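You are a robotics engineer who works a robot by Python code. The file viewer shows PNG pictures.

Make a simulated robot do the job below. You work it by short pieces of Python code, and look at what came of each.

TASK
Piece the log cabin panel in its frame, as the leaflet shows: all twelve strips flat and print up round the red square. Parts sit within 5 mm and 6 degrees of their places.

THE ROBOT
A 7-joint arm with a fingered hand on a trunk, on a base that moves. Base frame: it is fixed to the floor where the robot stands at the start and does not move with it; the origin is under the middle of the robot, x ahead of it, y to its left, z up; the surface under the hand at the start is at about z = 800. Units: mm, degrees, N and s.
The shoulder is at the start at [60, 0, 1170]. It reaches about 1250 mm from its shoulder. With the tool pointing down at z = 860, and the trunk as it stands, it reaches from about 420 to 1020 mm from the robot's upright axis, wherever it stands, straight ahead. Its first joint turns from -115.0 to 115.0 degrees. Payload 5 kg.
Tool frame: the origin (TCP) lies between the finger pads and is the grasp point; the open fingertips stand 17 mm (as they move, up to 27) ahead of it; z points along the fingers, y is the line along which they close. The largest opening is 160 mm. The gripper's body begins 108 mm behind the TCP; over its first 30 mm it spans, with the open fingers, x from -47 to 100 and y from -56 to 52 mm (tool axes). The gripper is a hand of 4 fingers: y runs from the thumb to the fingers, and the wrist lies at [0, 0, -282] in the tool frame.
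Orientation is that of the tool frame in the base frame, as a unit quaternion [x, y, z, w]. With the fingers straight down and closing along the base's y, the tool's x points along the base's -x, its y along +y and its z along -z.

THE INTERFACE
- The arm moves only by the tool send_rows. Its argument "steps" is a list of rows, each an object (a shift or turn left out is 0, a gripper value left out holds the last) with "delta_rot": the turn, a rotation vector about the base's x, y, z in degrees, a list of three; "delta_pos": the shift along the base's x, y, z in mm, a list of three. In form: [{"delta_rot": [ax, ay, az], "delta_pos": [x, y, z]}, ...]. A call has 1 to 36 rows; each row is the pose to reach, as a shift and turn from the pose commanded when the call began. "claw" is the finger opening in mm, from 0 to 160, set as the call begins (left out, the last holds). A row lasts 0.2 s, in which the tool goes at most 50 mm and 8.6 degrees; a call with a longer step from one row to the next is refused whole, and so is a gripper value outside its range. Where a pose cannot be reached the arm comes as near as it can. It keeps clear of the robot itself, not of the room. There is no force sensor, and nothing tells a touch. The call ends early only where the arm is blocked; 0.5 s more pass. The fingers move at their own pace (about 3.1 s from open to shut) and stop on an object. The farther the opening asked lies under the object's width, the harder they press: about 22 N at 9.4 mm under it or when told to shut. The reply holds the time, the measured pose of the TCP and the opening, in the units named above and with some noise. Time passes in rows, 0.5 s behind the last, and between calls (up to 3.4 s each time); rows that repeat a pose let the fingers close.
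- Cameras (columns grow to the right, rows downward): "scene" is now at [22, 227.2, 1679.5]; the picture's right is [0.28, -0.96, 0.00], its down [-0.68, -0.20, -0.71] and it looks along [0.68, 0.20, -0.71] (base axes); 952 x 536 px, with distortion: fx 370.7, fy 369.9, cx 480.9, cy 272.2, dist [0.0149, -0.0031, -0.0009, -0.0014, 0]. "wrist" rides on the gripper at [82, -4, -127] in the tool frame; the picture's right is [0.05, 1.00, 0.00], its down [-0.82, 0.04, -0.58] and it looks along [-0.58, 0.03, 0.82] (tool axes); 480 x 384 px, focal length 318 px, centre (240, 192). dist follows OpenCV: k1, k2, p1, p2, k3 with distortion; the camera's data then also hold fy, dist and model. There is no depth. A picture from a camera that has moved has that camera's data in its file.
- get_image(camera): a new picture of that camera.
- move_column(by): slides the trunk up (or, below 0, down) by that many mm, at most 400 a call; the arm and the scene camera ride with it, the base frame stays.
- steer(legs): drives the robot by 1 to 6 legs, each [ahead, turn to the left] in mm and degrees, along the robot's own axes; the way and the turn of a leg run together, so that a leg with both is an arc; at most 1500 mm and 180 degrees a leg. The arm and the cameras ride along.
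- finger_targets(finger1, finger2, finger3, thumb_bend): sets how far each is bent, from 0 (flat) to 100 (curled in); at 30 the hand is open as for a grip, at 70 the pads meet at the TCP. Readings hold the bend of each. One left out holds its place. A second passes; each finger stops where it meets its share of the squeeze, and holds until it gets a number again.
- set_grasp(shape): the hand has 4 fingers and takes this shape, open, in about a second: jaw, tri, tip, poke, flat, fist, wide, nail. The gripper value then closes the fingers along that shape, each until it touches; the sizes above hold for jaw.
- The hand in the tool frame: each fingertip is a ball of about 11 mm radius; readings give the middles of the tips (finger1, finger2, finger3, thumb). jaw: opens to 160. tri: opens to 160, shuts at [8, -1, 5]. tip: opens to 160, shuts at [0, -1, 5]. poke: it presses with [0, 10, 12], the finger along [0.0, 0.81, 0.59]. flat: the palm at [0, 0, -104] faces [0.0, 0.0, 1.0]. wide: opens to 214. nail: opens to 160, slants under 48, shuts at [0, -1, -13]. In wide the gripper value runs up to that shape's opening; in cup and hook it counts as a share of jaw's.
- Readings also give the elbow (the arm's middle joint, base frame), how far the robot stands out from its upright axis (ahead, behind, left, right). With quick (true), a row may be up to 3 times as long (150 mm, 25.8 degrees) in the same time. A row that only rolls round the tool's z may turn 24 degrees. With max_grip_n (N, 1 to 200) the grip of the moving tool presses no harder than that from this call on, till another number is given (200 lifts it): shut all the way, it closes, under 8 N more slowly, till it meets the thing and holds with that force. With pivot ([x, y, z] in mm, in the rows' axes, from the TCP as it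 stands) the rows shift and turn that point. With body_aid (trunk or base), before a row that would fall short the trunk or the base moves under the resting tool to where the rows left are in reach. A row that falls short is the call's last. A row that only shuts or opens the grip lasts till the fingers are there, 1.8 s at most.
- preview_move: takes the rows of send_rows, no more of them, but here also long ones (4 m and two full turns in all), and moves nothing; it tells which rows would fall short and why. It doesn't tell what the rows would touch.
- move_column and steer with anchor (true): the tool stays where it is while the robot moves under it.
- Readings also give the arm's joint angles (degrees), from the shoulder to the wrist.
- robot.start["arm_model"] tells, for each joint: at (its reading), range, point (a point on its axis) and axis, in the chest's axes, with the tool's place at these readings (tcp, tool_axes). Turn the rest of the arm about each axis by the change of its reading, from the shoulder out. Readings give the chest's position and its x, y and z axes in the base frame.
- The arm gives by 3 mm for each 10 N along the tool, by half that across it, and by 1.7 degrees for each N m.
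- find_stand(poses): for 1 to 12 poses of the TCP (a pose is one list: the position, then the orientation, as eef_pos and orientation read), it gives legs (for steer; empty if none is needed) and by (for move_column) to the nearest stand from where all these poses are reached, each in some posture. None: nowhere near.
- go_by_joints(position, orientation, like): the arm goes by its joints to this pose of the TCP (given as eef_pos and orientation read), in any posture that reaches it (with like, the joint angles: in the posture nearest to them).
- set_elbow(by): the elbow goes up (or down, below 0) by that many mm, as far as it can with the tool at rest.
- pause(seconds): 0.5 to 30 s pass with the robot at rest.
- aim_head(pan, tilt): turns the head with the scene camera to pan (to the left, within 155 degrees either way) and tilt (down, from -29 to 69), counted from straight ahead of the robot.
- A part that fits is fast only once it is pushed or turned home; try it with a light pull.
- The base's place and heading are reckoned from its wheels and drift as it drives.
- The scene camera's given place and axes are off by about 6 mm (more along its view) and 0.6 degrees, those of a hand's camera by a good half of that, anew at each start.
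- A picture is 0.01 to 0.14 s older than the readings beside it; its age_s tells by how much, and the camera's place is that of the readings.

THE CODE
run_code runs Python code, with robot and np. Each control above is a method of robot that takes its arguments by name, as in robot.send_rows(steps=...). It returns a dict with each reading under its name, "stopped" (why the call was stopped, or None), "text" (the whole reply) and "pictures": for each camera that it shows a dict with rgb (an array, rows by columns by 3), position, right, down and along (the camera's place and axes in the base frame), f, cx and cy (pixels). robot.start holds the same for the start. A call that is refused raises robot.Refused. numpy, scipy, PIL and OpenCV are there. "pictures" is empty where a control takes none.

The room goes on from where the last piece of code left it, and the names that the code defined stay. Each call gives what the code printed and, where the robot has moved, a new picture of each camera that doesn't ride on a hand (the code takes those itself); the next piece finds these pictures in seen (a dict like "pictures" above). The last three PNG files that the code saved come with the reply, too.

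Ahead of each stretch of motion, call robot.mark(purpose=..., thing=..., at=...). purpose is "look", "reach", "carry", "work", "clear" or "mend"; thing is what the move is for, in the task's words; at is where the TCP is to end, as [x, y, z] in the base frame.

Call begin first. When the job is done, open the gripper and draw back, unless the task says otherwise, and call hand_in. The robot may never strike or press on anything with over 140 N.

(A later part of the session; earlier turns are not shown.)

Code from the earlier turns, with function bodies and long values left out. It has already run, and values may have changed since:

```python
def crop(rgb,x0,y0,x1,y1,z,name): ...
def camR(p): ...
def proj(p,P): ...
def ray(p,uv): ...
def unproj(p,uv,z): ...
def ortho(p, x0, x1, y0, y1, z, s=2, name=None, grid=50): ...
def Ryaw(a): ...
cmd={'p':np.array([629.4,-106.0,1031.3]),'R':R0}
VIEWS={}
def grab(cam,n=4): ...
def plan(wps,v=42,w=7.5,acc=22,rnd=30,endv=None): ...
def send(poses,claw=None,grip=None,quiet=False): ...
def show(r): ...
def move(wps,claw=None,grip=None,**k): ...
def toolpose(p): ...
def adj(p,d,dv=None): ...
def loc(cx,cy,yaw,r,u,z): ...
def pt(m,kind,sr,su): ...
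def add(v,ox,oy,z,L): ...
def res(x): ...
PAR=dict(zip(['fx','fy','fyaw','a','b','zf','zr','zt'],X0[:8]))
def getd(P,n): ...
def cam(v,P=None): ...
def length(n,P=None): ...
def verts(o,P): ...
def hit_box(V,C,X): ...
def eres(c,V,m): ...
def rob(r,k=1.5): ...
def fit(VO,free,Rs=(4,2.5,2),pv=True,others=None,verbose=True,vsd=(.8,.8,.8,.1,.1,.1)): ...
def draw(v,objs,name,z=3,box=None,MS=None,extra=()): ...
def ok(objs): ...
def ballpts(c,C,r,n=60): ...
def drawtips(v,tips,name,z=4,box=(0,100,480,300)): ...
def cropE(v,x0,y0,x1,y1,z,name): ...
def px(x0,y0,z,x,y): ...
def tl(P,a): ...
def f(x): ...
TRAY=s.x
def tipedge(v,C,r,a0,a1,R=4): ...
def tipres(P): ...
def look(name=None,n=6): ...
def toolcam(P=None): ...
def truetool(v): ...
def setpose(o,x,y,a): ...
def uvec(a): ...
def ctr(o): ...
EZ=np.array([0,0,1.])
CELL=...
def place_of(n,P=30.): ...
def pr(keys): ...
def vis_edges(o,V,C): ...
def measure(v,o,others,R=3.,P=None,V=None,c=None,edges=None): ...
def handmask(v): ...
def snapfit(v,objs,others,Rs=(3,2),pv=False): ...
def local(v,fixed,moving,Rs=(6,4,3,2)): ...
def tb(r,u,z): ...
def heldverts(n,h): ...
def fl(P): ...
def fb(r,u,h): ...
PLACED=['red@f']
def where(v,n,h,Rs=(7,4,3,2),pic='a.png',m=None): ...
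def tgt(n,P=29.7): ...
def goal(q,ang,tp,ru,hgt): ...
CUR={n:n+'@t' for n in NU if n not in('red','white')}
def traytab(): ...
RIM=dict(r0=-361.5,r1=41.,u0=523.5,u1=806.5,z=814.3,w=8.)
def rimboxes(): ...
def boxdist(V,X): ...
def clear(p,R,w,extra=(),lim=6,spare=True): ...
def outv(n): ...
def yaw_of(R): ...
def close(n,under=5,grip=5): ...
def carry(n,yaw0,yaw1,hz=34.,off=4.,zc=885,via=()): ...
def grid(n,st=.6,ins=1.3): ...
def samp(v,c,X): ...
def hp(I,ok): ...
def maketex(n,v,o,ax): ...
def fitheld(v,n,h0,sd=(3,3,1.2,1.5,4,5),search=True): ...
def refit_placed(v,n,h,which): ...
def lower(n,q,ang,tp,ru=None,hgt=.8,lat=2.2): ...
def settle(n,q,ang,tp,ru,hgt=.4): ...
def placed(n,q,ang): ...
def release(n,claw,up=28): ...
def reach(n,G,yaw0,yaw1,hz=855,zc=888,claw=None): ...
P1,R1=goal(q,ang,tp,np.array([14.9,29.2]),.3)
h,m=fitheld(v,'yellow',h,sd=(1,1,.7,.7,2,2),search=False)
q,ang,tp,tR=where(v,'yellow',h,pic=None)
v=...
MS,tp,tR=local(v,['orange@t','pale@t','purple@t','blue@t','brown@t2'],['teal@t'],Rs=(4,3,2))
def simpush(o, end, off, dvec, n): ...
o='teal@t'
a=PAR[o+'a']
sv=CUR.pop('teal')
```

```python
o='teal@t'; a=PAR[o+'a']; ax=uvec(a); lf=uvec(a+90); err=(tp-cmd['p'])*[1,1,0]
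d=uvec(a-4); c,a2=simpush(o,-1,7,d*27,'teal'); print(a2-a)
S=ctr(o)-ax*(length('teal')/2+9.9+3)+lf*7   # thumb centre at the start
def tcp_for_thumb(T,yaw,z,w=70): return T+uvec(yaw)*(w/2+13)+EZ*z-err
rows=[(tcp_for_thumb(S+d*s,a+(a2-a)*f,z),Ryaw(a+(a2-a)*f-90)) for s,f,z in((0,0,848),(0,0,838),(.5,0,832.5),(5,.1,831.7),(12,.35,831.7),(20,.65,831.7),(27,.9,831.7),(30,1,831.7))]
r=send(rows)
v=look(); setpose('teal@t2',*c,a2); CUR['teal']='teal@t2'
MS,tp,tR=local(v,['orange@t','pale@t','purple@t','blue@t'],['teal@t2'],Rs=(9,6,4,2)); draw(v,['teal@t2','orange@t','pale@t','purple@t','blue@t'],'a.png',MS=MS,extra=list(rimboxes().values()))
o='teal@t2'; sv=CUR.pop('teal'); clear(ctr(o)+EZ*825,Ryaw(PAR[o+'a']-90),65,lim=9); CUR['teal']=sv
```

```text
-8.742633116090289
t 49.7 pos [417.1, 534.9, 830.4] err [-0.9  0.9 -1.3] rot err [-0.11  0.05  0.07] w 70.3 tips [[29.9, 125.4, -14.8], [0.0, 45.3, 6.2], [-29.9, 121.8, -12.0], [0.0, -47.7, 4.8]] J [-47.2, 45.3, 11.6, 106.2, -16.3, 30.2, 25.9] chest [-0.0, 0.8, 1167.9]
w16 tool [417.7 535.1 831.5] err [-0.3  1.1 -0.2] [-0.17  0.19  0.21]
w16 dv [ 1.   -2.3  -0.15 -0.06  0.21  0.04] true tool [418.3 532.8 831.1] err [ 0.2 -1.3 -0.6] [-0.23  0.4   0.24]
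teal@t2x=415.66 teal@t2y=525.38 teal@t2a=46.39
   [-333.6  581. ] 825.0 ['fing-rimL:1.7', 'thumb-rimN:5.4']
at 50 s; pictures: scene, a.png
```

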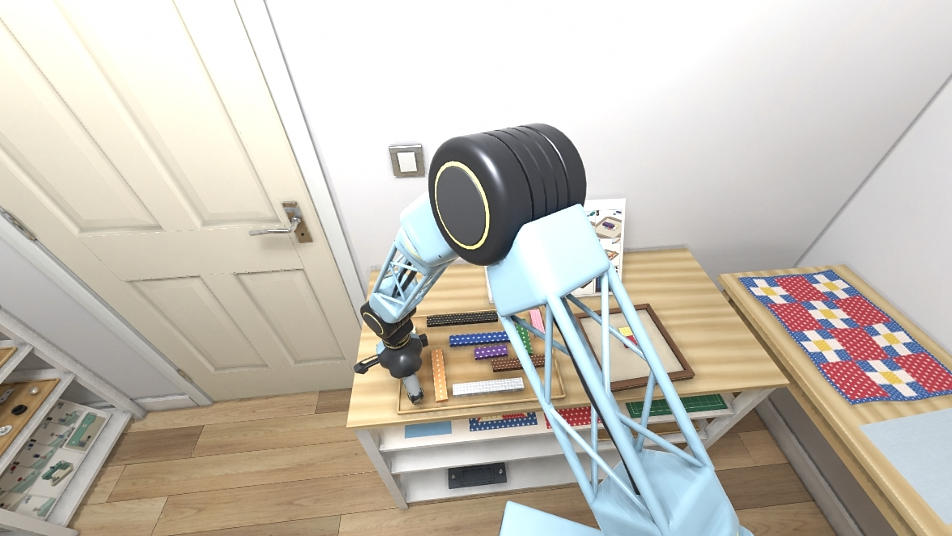

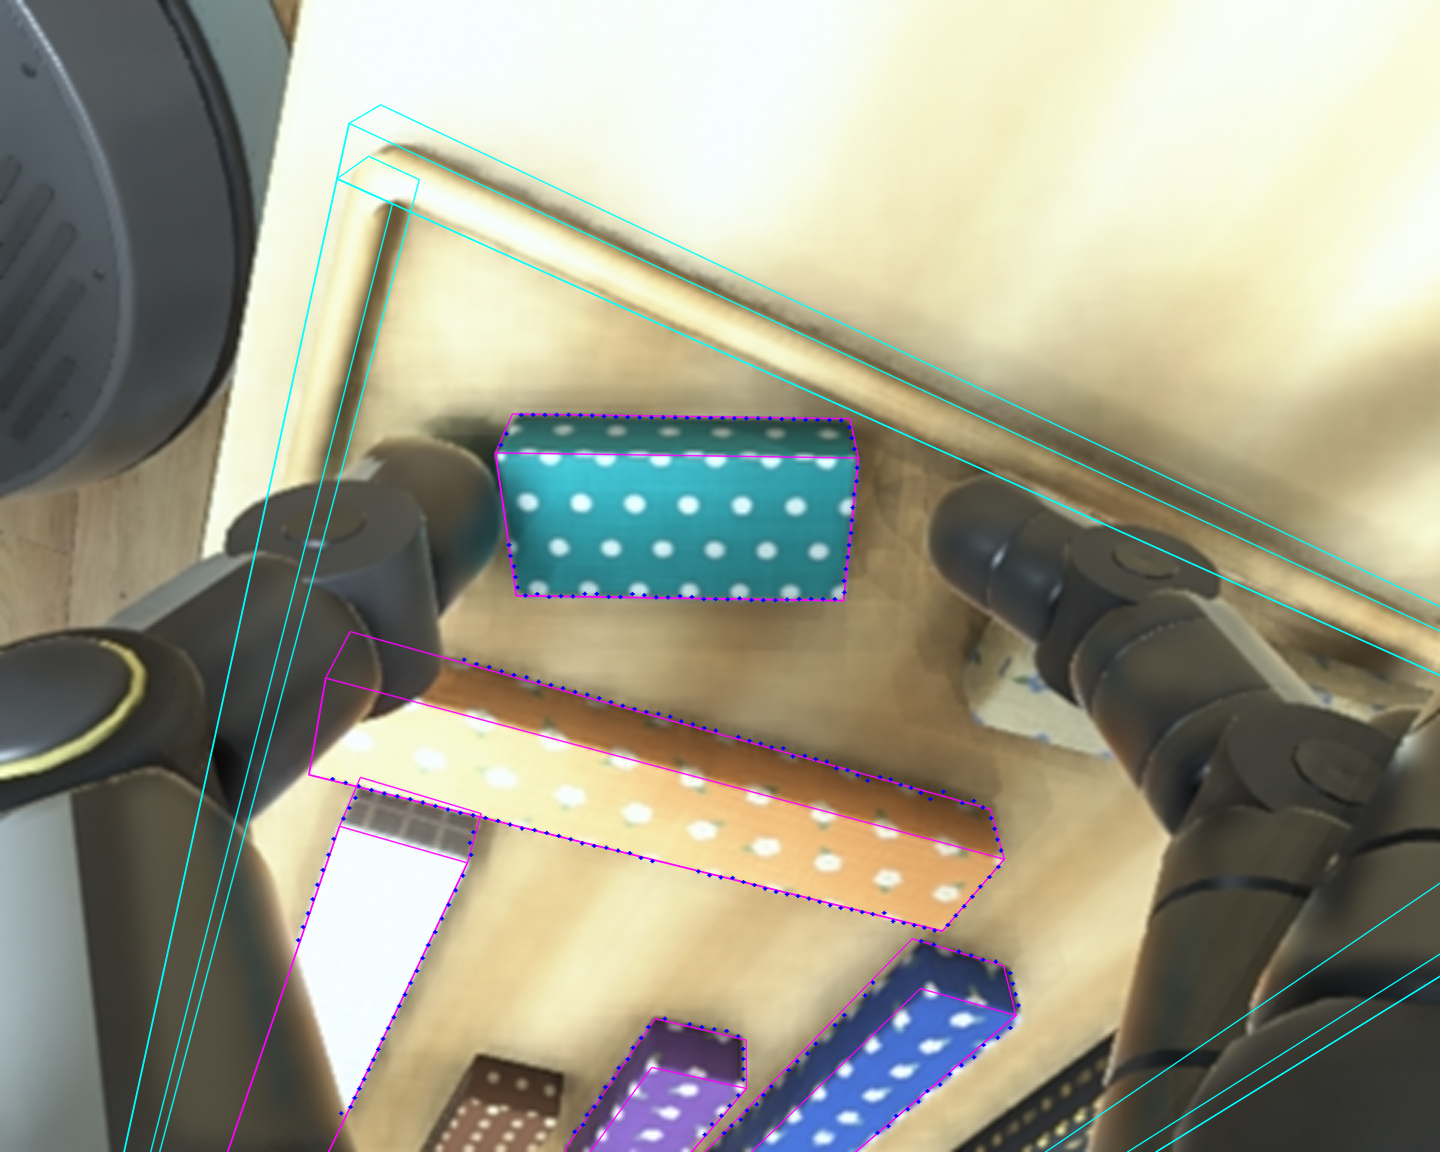

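```python
def hover_fit(n,z0=4.5,which=None,pic='a.png'):
    v=look(); h,m=fitheld(v,n,[0,0,z0,0,0,0]); where(v,n,h,pic=None)
    if which: refit_placed(v,n,h,which)
    q,ang,tp,tR=where(v,n,h,Rs=(2,),pic=pic); return v,h,q,ang,tp
o='teal@t2'; a=PAR[o+'a']; Rw=Ryaw(a-90-.2)
G=ctr(o)-uvec(a)*.8-uvec(a+90)*.5+EZ*824.6
robot.mark(purpose='reach',thing='teal strip',at=list(G))
P0=cmd['p'].copy()
r=send([(P0+(G-P0)*[.7,.7,.1],Rw),(P0+(G-P0)*[1,1,.6],Rw),(G,Rw)],claw=65)
if r['eef_pos'][2]-G[2]<2.5 and close('teal',under=5,grip=3):
    del CUR['teal']
    r=carry('teal',a-90,PAR['fyaw']-90)
    v,h,q,ang,tp=hover_fit('teal',which=['yellow@f'])
else:
    v=look(); crop(VIEWS[v]['rgb'],0,0,480,384,3,'a.png')
```

```text
t 50.8 pos [415.0, 525.2, 823.7] err [-0.5  0.7 -0.9] rot err [-0.06  0.15  0.12] w 64.2 tips [[29.9, 124.5, -13.7], [0.4, 42.5, 6.7], [-29.7, 125.4, -15.4], [0.1, -45.2, 3.4]] J [-46.8, 45.3, 11.8, 107.7, -17.4, 28.9, 24.1] chest [-0.2, 0.8, 1167.9]
t 51.9 pos [415.1, 525.2, 823.7] err [-0.4  0.7 -0.9] rot err [-0.06  0.15  0.12] w 56.4 tips [[29.5, 118.3, -8.9], [-0.3, 37.9, 6.4], [-29.9, 115.7, -6.1], [0.1, -41.5, 3.9]] J [-46.8, 45.3, 11.8, 107.7, -17.4, 28.9, 24.1] chest [-0.1, 0.8, 1167.9]
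t 56.0 pos [698.1, 37.4, 850.6] err [-0.3  0.3 -1.6] rot err [-0.19  0.12  0.21] w 56.4 tips [[28.8, 112.1, -3.2], [-0.3, 37.9, 6.4], [-29.8, 113.0, -4.8], [0.1, -41.5, 3.9]] J [4.1, 42.9, 9.7, 107.1, -13.1, 31.1, -11.7] chest [-0.1, 0.4, 1167.9]
w17 tool [697.7  36.8 850.8] err [-0.7 -0.3 -1.4] [-0.2   0.1   0.19]
held [ 0.55 -0.14  4.73 -0.25 -0.09  0.08] ncc 0.99 sd [0.29 0.07 0.44 0.62 0.75 0.38]
w17 dv [-0.29  0.76  0.47  0.11 -0.03 -0.14] err [-1.1  0.7 -1.1] | piece r,u [-35.36  14.02] angle -0.02 bottom [13.9 13.8 14.  14.1]
   yellow@f [15.97 29.98] 0.02
w17 dv [-0.06  0.8   0.53  0.08  0.04 -0.06] err [-0.9  0.7 -1. ] | piece r,u [-35.31  14.2 ] angle 0.06 bottom [14.  13.9 14.  14.1]
at 56 s; pictures: scene, a.png
```

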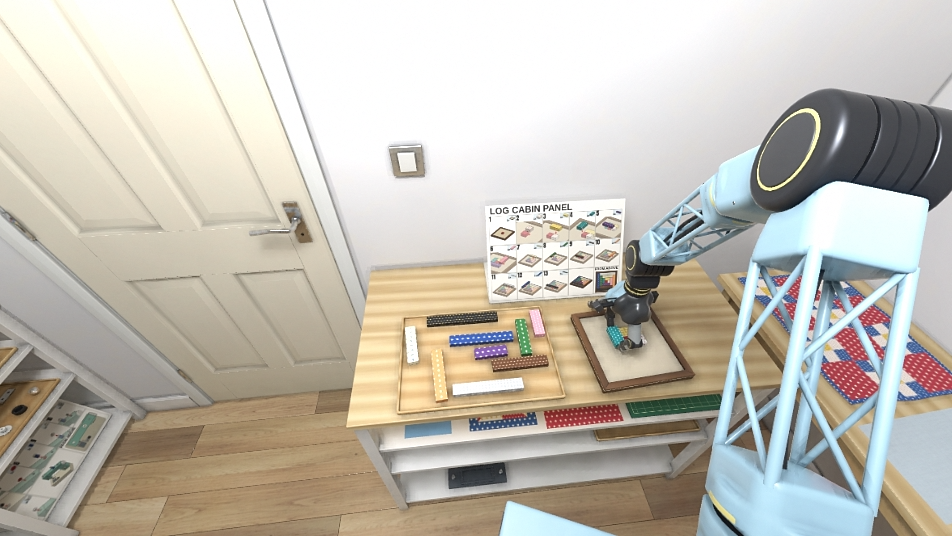

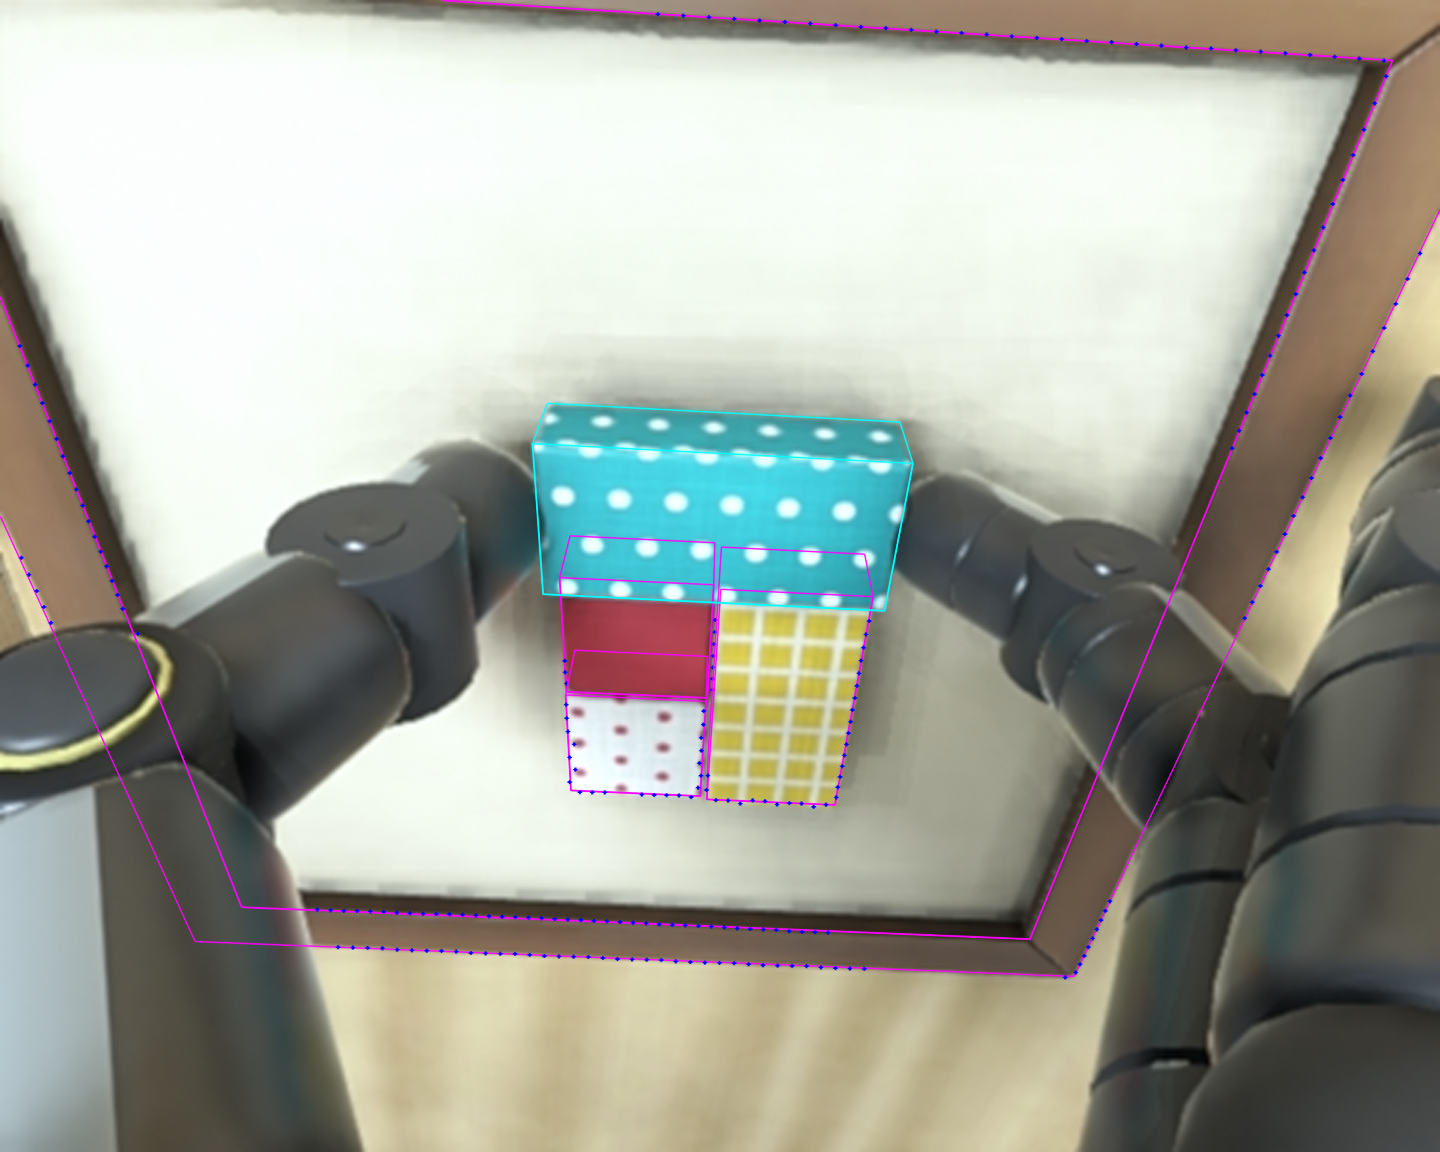

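```python
def check(n,h,pic='a.png'):
    v=look(); h,m=fitheld(v,n,h,sd=(1,1,.7,.7,2,2),search=False); q,ang,tp,tR=where(v,n,h,pic=pic); return v,h,q,ang,tp
r=lower('teal',q,ang,tp,ru=(-29.3,15.0),hgt=-.3,lat=3.5)
v,h,q,ang,tp=check('teal',h)
```

```text
t 57.2 pos [701.3, 33.7, 837.5] err [-0.5  1.7 -0.4] rot err [-0.19  0.12  0.27] w 56.4 tips [[28.8, 112.1, -3.2], [-0.3, 37.9, 6.4], [-29.8, 113.0, -4.8], [0.1, -41.5, 3.9]] J [4.3, 44.4, 9.4, 106.5, -13.4, 30.2, -12.0] chest [-0.0, 0.6, 1167.9]
w18 tool [700.7  31.8 837.6] err [-1.1 -0.2 -0.3] [-0.2   0.12  0.28]
held [ 0.79 -0.01  4.7  -0.23 -0.12  0.11] ncc 0.99 sd [0.25 0.07 0.38 0.47 0.72 0.31]
w18 dv [ 0.11  0.81  0.39  0.09 -0.07 -0.05] err [-0.9  0.8 -0. ] | piece r,u [-29.59  15.21] angle 0.07 bottom [0.7 0.6 0.8 0.9]
at 57 s; pictures: scene, a.png
```

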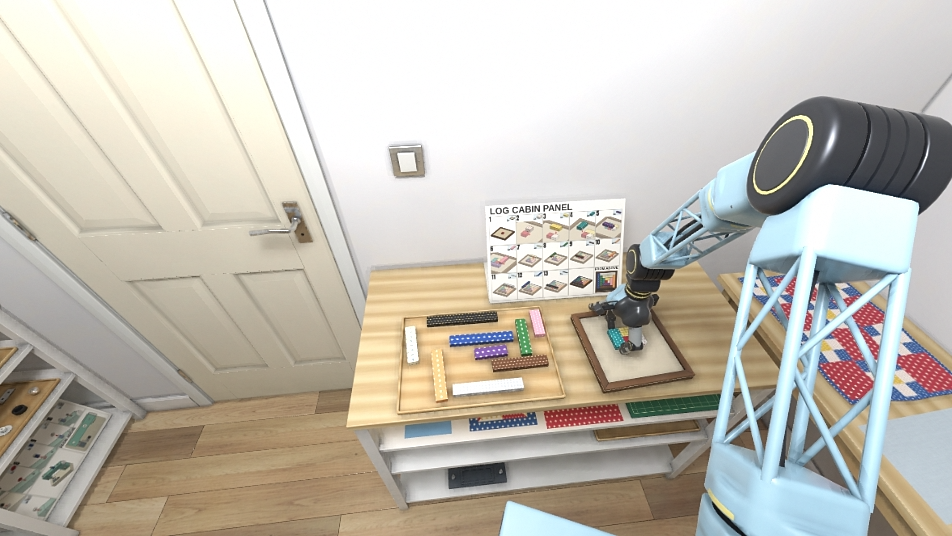

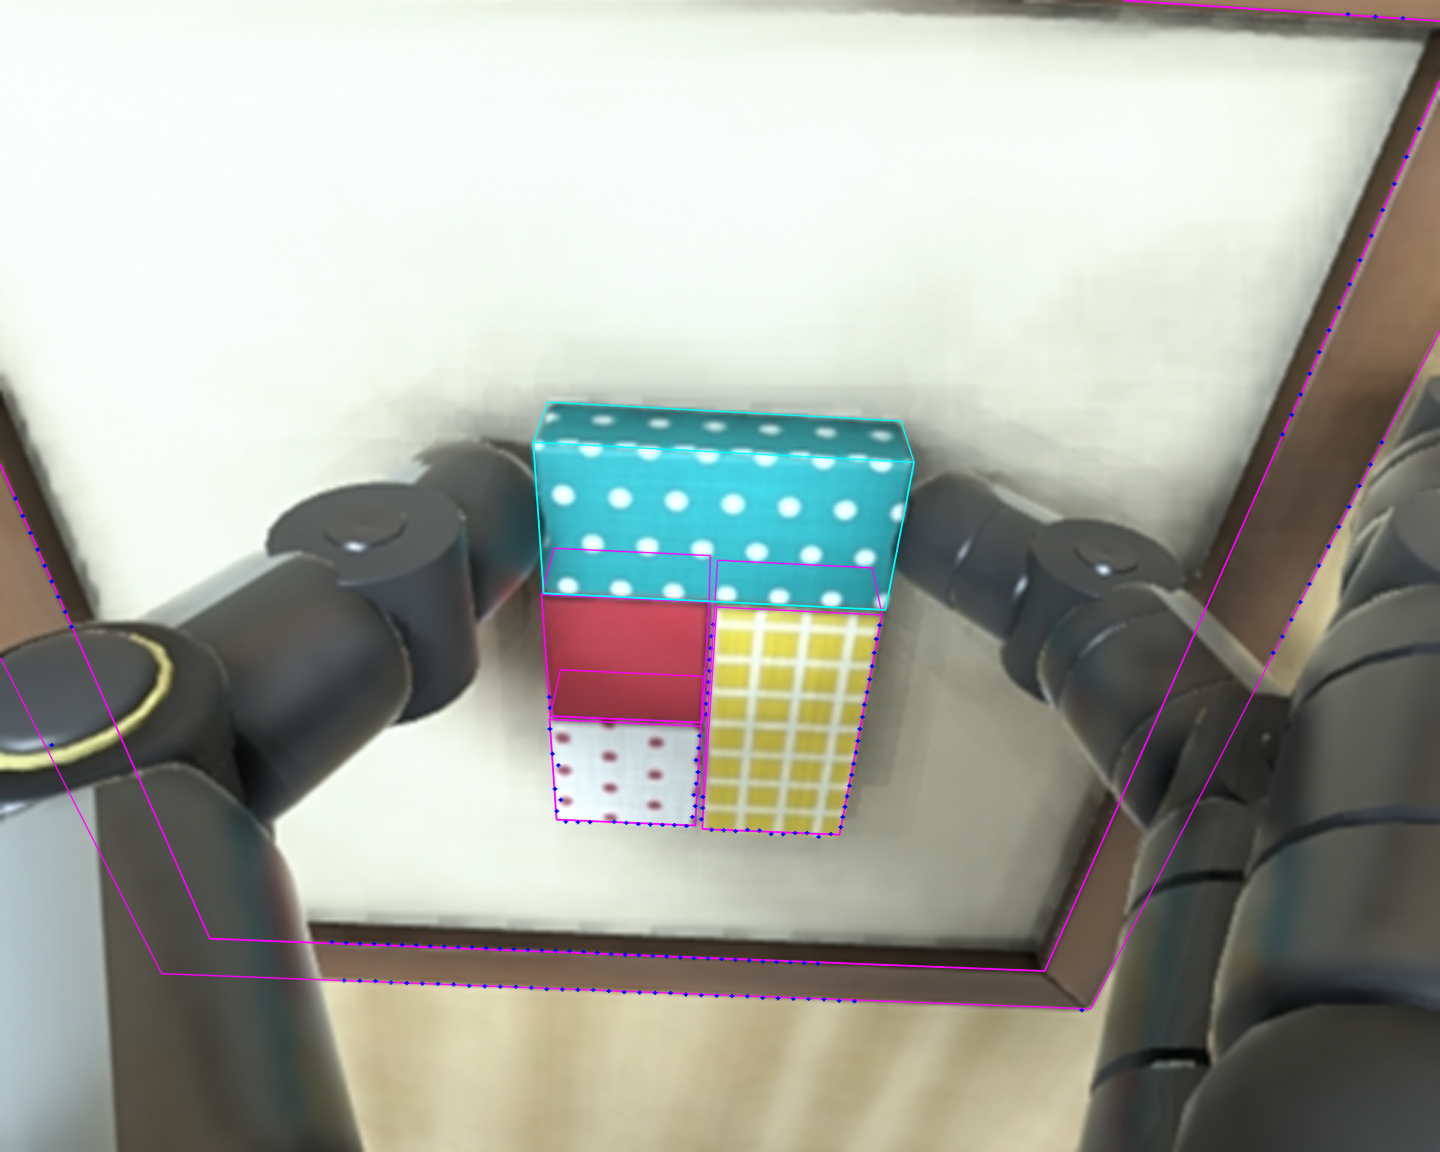

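```python
placed('teal',q,ang); release('teal',68)
o='purple@t'; r=reach('purple',ctr(o),PAR['fyaw']-90,PAR[o+'a']-90,claw=96)
v=look()
MS,tp,tR=local(v,['pale@t','blue@t','green@t','brown@t2','black@t'],['purple@t'],Rs=(5,3,2)); draw(v,list(CUR.values()),'a.png',MS=MS,extra=list(rimboxes().values()))
maketex('purple',v,o,PAR[o+'a'])
sv=CUR.pop('purple'); clear(ctr(o)+EZ*825,Ryaw(PAR[o+'a']-90),96,lim=9,extra=[('s1',[30,112,-3],11),('s3',[-30,112,-3],11)]); CUR['purple']=sv
```

```text
t 62.8 pos [569.8, 359.5, 855.0] err [ 0.6 -0.4  0. ] rot err [-0.14  0.09 -0.09] w 93.7 tips [[29.7, 125.0, -15.4], [0.2, 57.7, 6.1], [-30.4, 124.5, -15.4], [0.8, -60.4, 3.6]] J [-12.6, 45.3, 29.3, 109.5, -37.3, 35.1, -48.3] chest [-0.2, 0.6, 1168.4]
w19 tool [569.5 359.3 856.5] err [ 0.3 -0.6  1.5] [-0.31 -0.03 -0.05]
w19 dv [-0.29 -1.05 -1.06  0.29 -0.2   0.04] true tool [569.6 359.  855.9] err [ 0.4 -1.   0.9] [-0.03 -0.23 -0.01]
purple@tx=569.66 purple@ty=359.95 purple@ta=114.22
   [-122.8  662.6] 825.0 ['thumb-green:7.9', 's3-blue:-1.9']
at 63 s; pictures: scene, a.png
```

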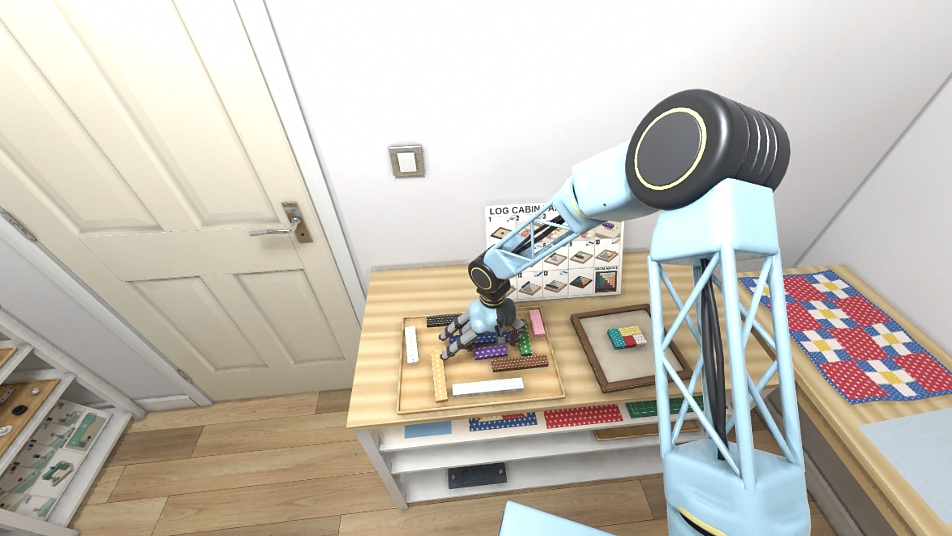

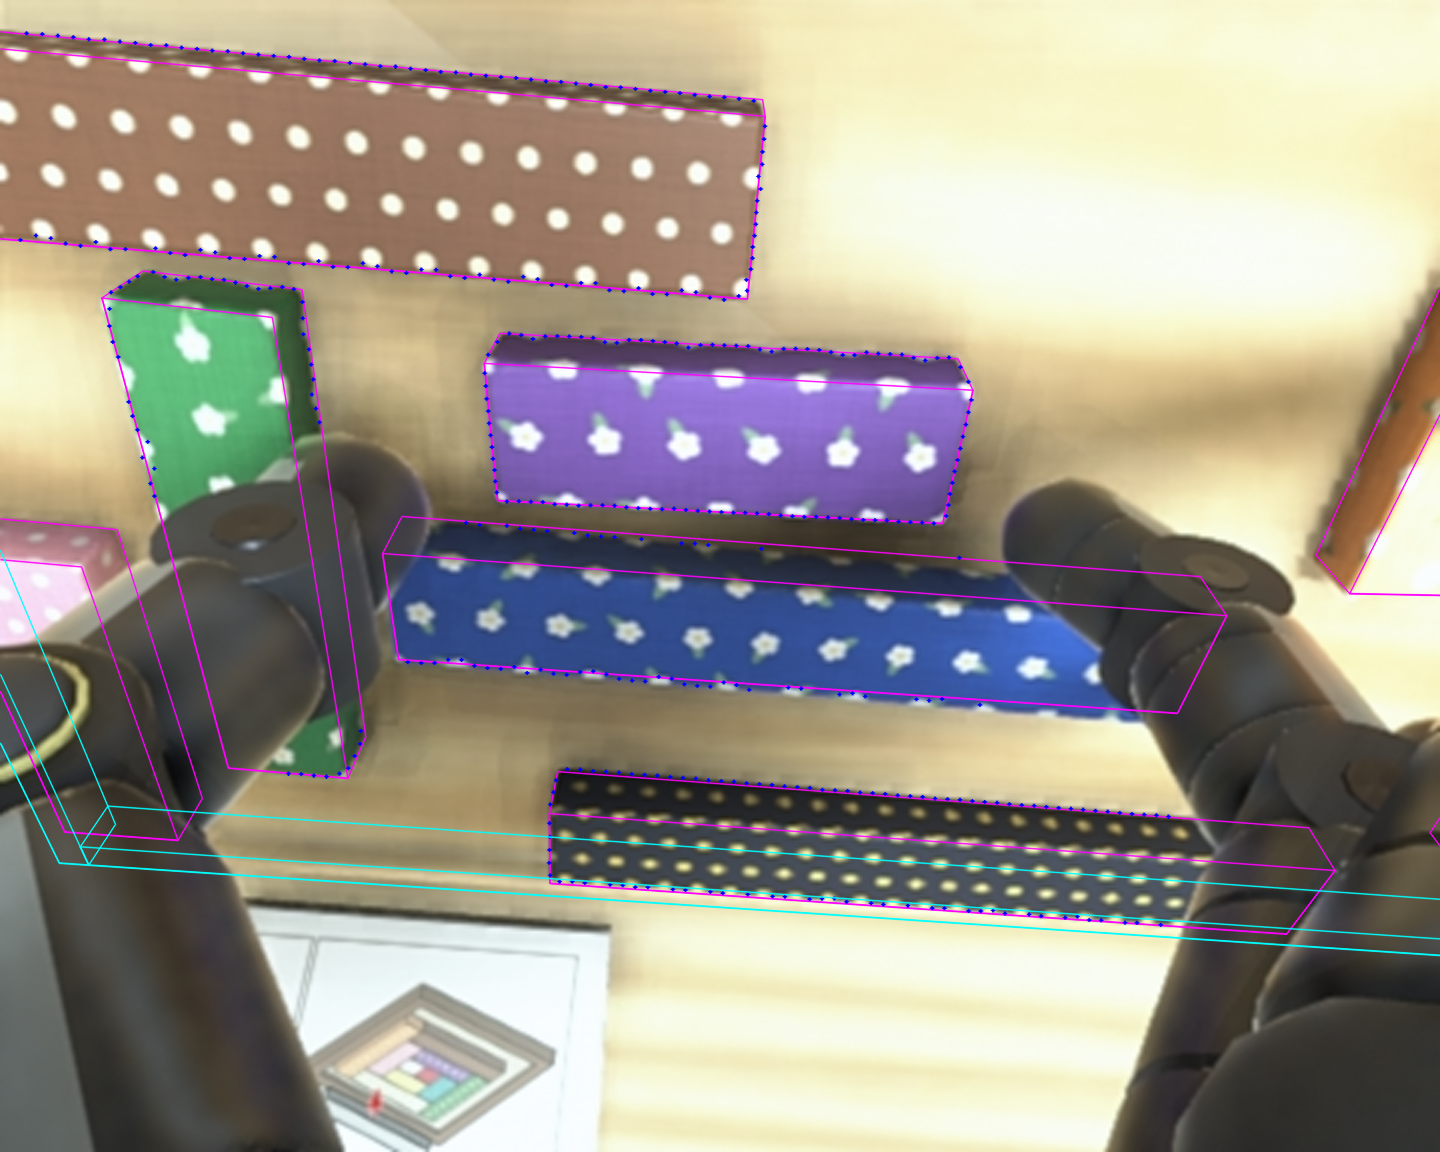

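```python
def grasp_carry(n,o,a,yaw1,shift=0.,side=0.,grip=3,which=None,z=824.8,via=None):
    global v,h,q,ang,tp
    Rw=Ryaw(a-90); err=(tp-cmd['p'])*[.7,.7,0]
    G=ctr(o)+uvec(a)*shift+uvec(a+90)*side+EZ*z-err
    robot.mark(purpose='reach',thing=n+' strip',at=[float(x) for x in G])
    r=move([(G+EZ*min(18,(cmd['p'][2]-z)*.6),Rw),(G,Rw)],v=20,acc=12,rnd=12,endv=5)
    if r['eef_pos'][2]-G[2]<2.8 and close(n,under=5,grip=grip):
        del CUR[n]; carry(n,a-90,yaw1); v,h,q,ang,tp=hover_fit(n,which=which)
    else:
        print('NOT HELD'); v=look(); crop(VIEWS[v]['rgb'],0,0,480,384,3,'a.png')
grasp_carry('purple','purple@t',PAR['purple@ta'],PAR['fyaw'],which=['teal@f','yellow@f','white@f'])
```

```text
t 64.0 pos [569.9, 359.1, 823.4] err [ 0.5 -1.5 -1.4] rot err [-0.14  0.09  0.13] w 93.7 tips [[29.7, 125.0, -15.4], [0.2, 57.7, 6.1], [-30.4, 124.5, -15.4], [0.8, -60.4, 3.6]] J [-14.2, 47.8, 27.2, 109.1, -39.0, 32.7, -46.9] chest [-0.2, 0.6, 1168.4]
t 65.1 pos [570.1, 359.2, 823.0] err [ 0.7 -1.4 -1.8] rot err [-0.14  0.09  0.13] w 86.2 tips [[29.9, 114.4, -6.4], [0.6, 53.5, 6.3], [-29.6, 113.1, -6.4], [-0.2, -56.3, 4.1]] J [-14.2, 47.9, 27.1, 109.1, -39.0, 32.7, -46.9] chest [-0.1, 0.6, 1168.4]
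t 68.3 pos [670.3, -15.7, 851.6] err [ 0.8 -1.2 -0.6] rot err [-0.2  -0.16 -0.17] w 86.1 tips [[30.2, 111.4, -3.5], [0.6, 53.5, 6.3], [-30.2, 111.2, -5.2], [-0.2, -56.3, 4.1]] J [25.0, 45.0, 30.1, 111.9, -39.8, 33.8, -83.7] chest [-0.3, 0.3, 1169.8]
w20 tool [669.7 -15.8 851.3] err [ 0.3 -1.3 -0.9] [-0.15 -0.18 -0.23]
held [-0.25 -0.12  4.88  0.14 -0.03  0.25] ncc 0.97 sd [0.24 0.08 0.37 0.62 0.69 0.4 ]
w20 dv [-1.08  1.06  0.67 -0.11 -0.06 -0.05] err [-0.7 -0.5 -0.2] | piece r,u [  0.38 -34.29] angle -0.54 bottom [15.1 15.  14.3 14.4]
   teal@f [-28.65  15.29] -1.03
   yellow@f [15.81 29.81] -0.12
   white@f [29.92 -0.55] -0.23
w20 dv [-0.91  0.64  0.63 -0.01 -0.02 -0.08] err [-0.6 -0.8 -0.2] | piece r,u [  0.62 -34.3 ] angle -0.57 bottom [15.  14.9 14.3 14.4]
at 68 s; pictures: scene, a.png
```

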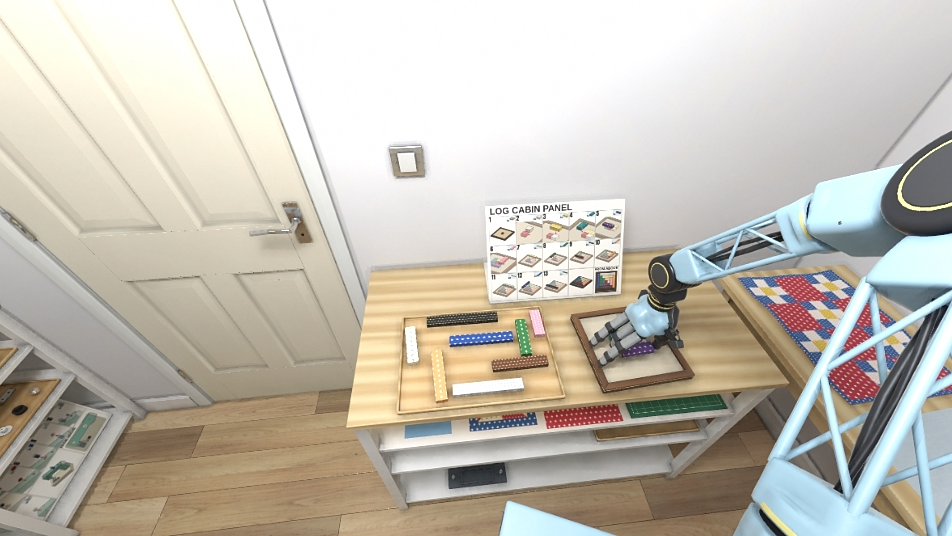

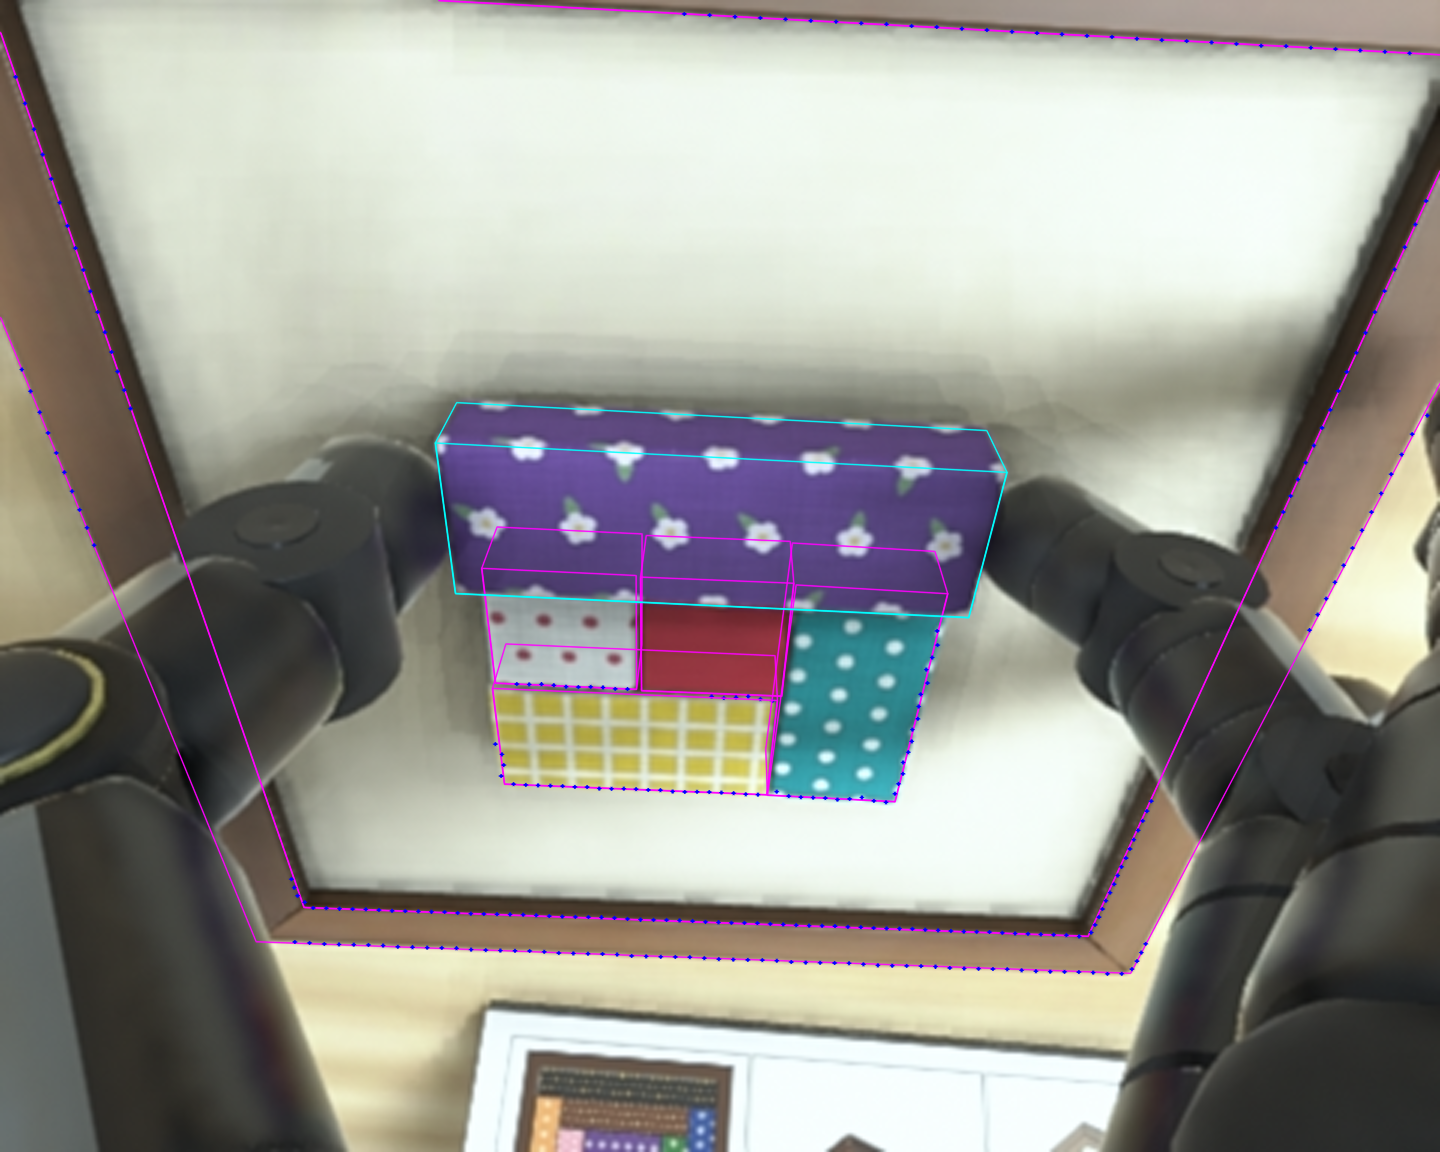

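```python
r=lower('purple',q,ang,tp,ru=(0.1,-29.4),hgt=-.2,lat=3.5)
v,h,q,ang,tp=check('purple',h)
# leaflet: bottom edge and lean, from the views so far
c=cam('w19'); print('leaflet foot',tl(unproj(c,np.array([[610,927],[260,903]])/3-.5,PAR['zt']),TRAY[0]).round(1))
cs=cam('s0'); foot=unproj(cs,np.array([px(475,190,8,118,905),px(475,190,8,1168,830)]),PAR['zt']); print(tl(foot,TRAY[0]).round(1))
for u_,f_ in zip((px(475,190,8,83,130),px(475,190,8,1200,72)),tl(foot,TRAY[0])):
    for z in (950,1000,1050,1080): print(z,tl(unproj(cs,u_,z),TRAY[0]).round(0),end=' ')
    print()
```

```text
t 69.4 pos [671.9, -10.6, 837.7] err [-1.8  1.3  0.4] rot err [-0.09 -0.14 -0.04] w 86.0 tips [[30.2, 111.4, -3.5], [0.6, 53.5, 6.3], [-30.2, 111.2, -5.2], [-0.2, -56.3, 4.1]] J [24.0, 46.5, 29.3, 111.1, -40.8, 33.1, -83.5] chest [-0.4, 0.1, 1169.8]
w21 tool [674.2 -12.3 837. ] err [ 0.5 -0.4 -0.4] [-0.25 -0.19 -0.09]
held [-0.03 -0.04  4.9   0.11  0.22  0.3 ] ncc 0.97 sd [0.22 0.07 0.33 0.46 0.64 0.32]
w21 dv [-1.27  0.81  0.3   0.02  0.   -0.1 ] err [-0.7  0.3 -0.1] | piece r,u [ -1.02 -29.31] angle 0.08 bottom [ 0.2  0.3 -0.3 -0.4]
leaflet foot [[-104.3  844.9]
 [   4.   844.3]]
[[-104.   848.3]
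 [ 316.7  844.7]]
950 [[ -85. 1159.]] 1000 [[ -93. 1087.]] 1050 [[-101. 1014.]] 1080 [[-106.  971.]] 
950 [[ 407. 1152.]] 1000 [[ 365. 1080.]] 1050 [[ 324. 1008.]] 1080 [[299. 965.]]
at 69 s; pictures: scene, a.png
```

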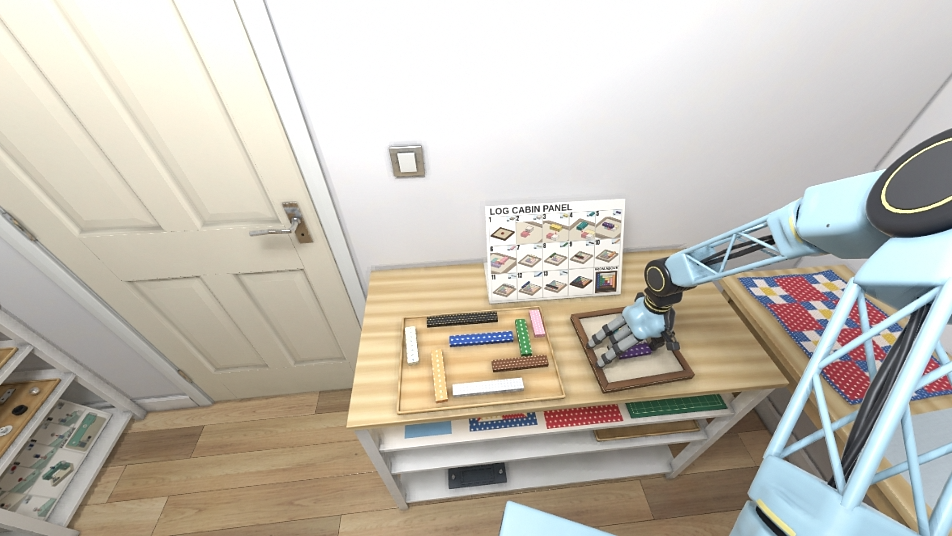

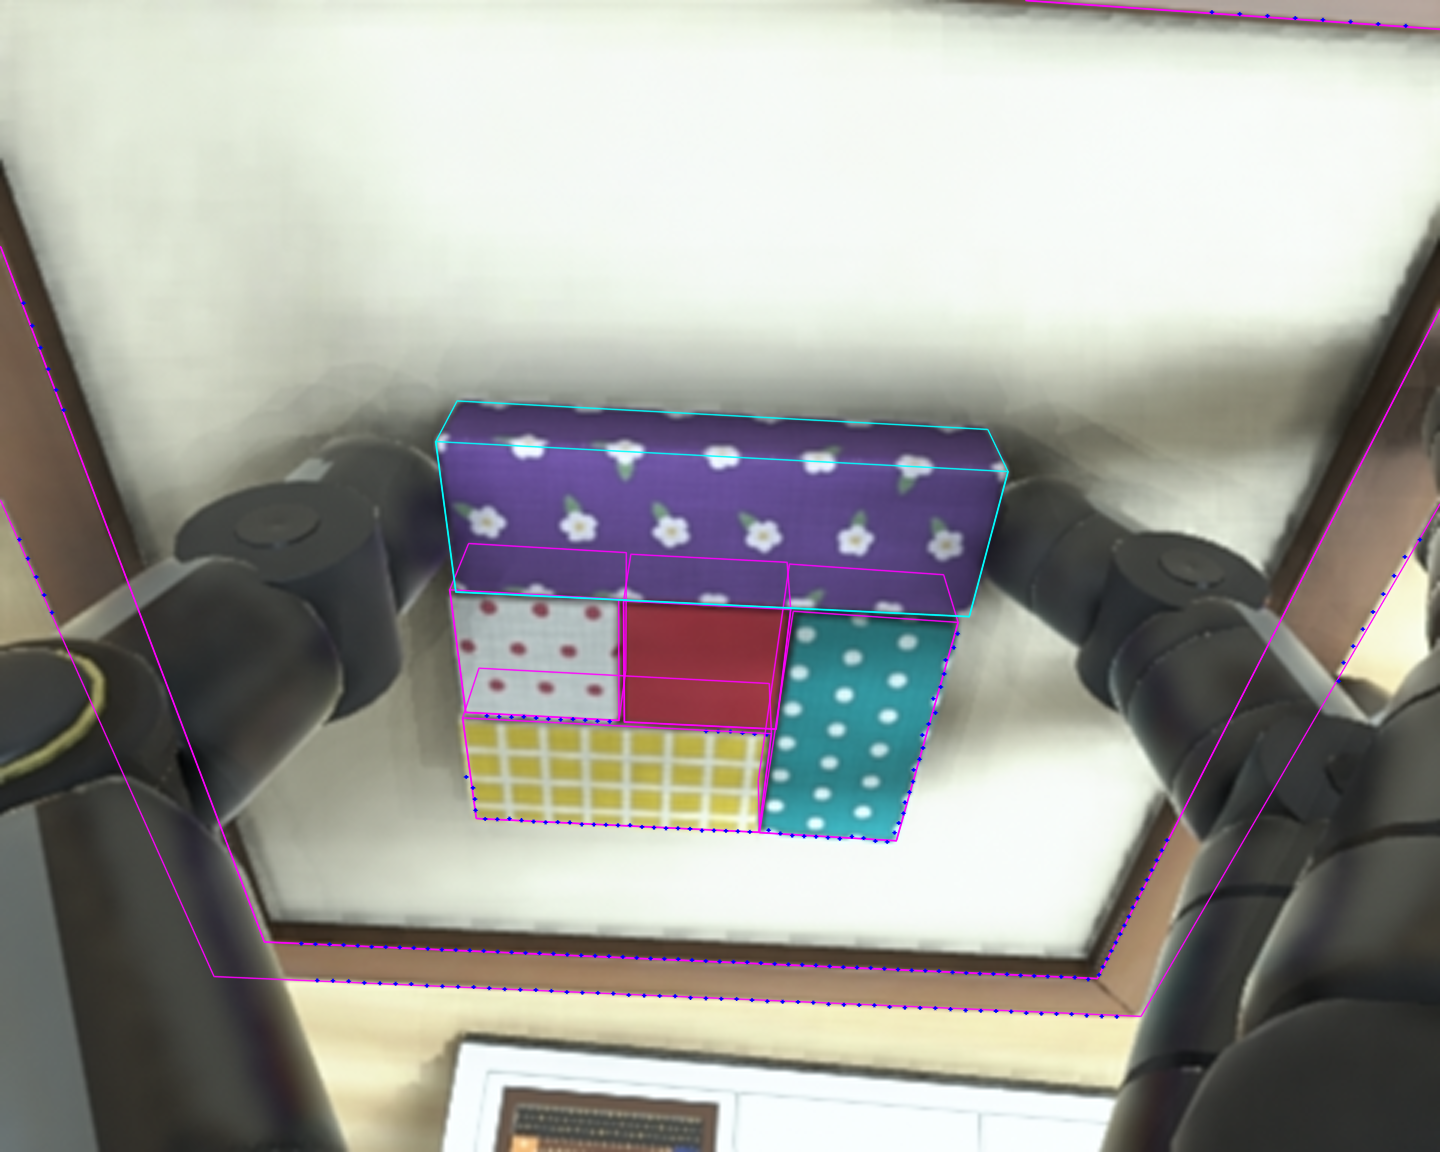

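```python
def preview(wps):
    steps=[{'delta_pos':[float(x) for x in np.array(p)-cmd['p']],'delta_rot':[float(x) for x in (R*cmd['R'].inv()).as_rotvec(degrees=True)]} for p,R in wps]
    r=robot.preview_move(steps=steps); print(r['text'])
o='pink@t'; G=ctr(o); y=PAR[o+'a']+90
preview([(cmd['p']+EZ*50,cmd['R']),((G+cmd['p']*[1,1,0])/2+EZ*890,Ryaw(70)),(G+EZ*855,Ryaw(y)),(G+EZ*825,Ryaw(y)),(G+EZ*885,Ryaw(y)),(fb(60,0,60),Ryaw(116)),(fb(60,0,19),Ryaw(116)),(fb(90,0,19),Ryaw(116))])
```

```text
every row is in reach
fingertips at the last pose, as now bent (base frame): [[653.0, -156.0, 841.0], [692.0, -104.0, 831.0], [626.0, -102.0, 842.0], [789.0, -56.0, 833.0]]
at 69 s; pictures: scene
```

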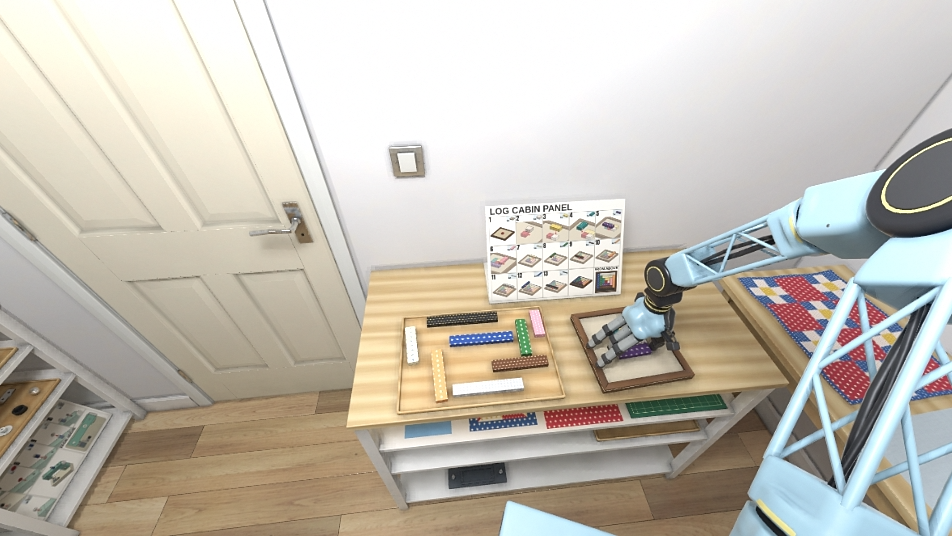

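```python
placed('purple',q,ang); release('purple',97)
o='pink@t'; r=reach('pink',ctr(o),PAR['fyaw'],PAR[o+'a']+90); print(r['elbow'])
v=look()
MS,tp,tR=local(v,['green@t','brown@t2','black@t'],['pink@t','blue@t'],Rs=(5,3,2)); draw(v,list(CUR.values()),'a.png',MS=MS,extra=list(rimboxes().values()))
maketex('pink',v,o,PAR[o+'a']+180); traytab()
```

```text
t 75.1 pos [706.2, 257.3, 856.1] err [2.9 0.8 1.1] rot err [-0.06 -0.09  0.16] w 97.5 tips [[29.8, 121.5, -11.8], [-0.1, 58.5, 7.6], [-30.3, 119.5, -10.3], [-0.3, -61.1, 4.1]] J [11.5, 58.4, 48.9, 98.1, -55.8, 51.1, -139.4] chest [0.6, 0.2, 1169.7]
[499.1, -53.6, 1407.9]
w22 tool [707.  256.7 854.2] err [ 3.7  0.2 -0.8] [-0.05 -0.17  0.32]
w22 dv [-1.66 -1.28  1.98  0.04  0.1  -0.25] true tool [705.4 255.6 856.3] err [ 2.1 -0.9  1.3] [-0.   -0.07  0.07]
pink@tx=704.10 pink@ty=255.92 pink@ta=21.13 blue@tx=604.48 blue@ty=398.89 blue@ta=112.21
pink ends [ 23.2 704.5] [ 24.2 793.1] ang -0.7
cream ends [-332.7  650.9] [-345.4  768.7] ang 6.2
green ends [-26.9 644.9] [-24.5 763.4] ang -1.2
brown ends [ 25.1 621.9] [-123.4  619.1] ang 91.1
orange ends [-258.9  534.4] [-270.8  682.3] ang 4.6
pale ends [-52.7 560.3] [-231.   559.2] ang 90.3
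blue ends [-56.9 710. ] [-235.2  708.7] ang 90.4
black ends [-88.5 786. ] [-296.7  786.4] ang 89.9
at 75 s; pictures: scene, a.png
```

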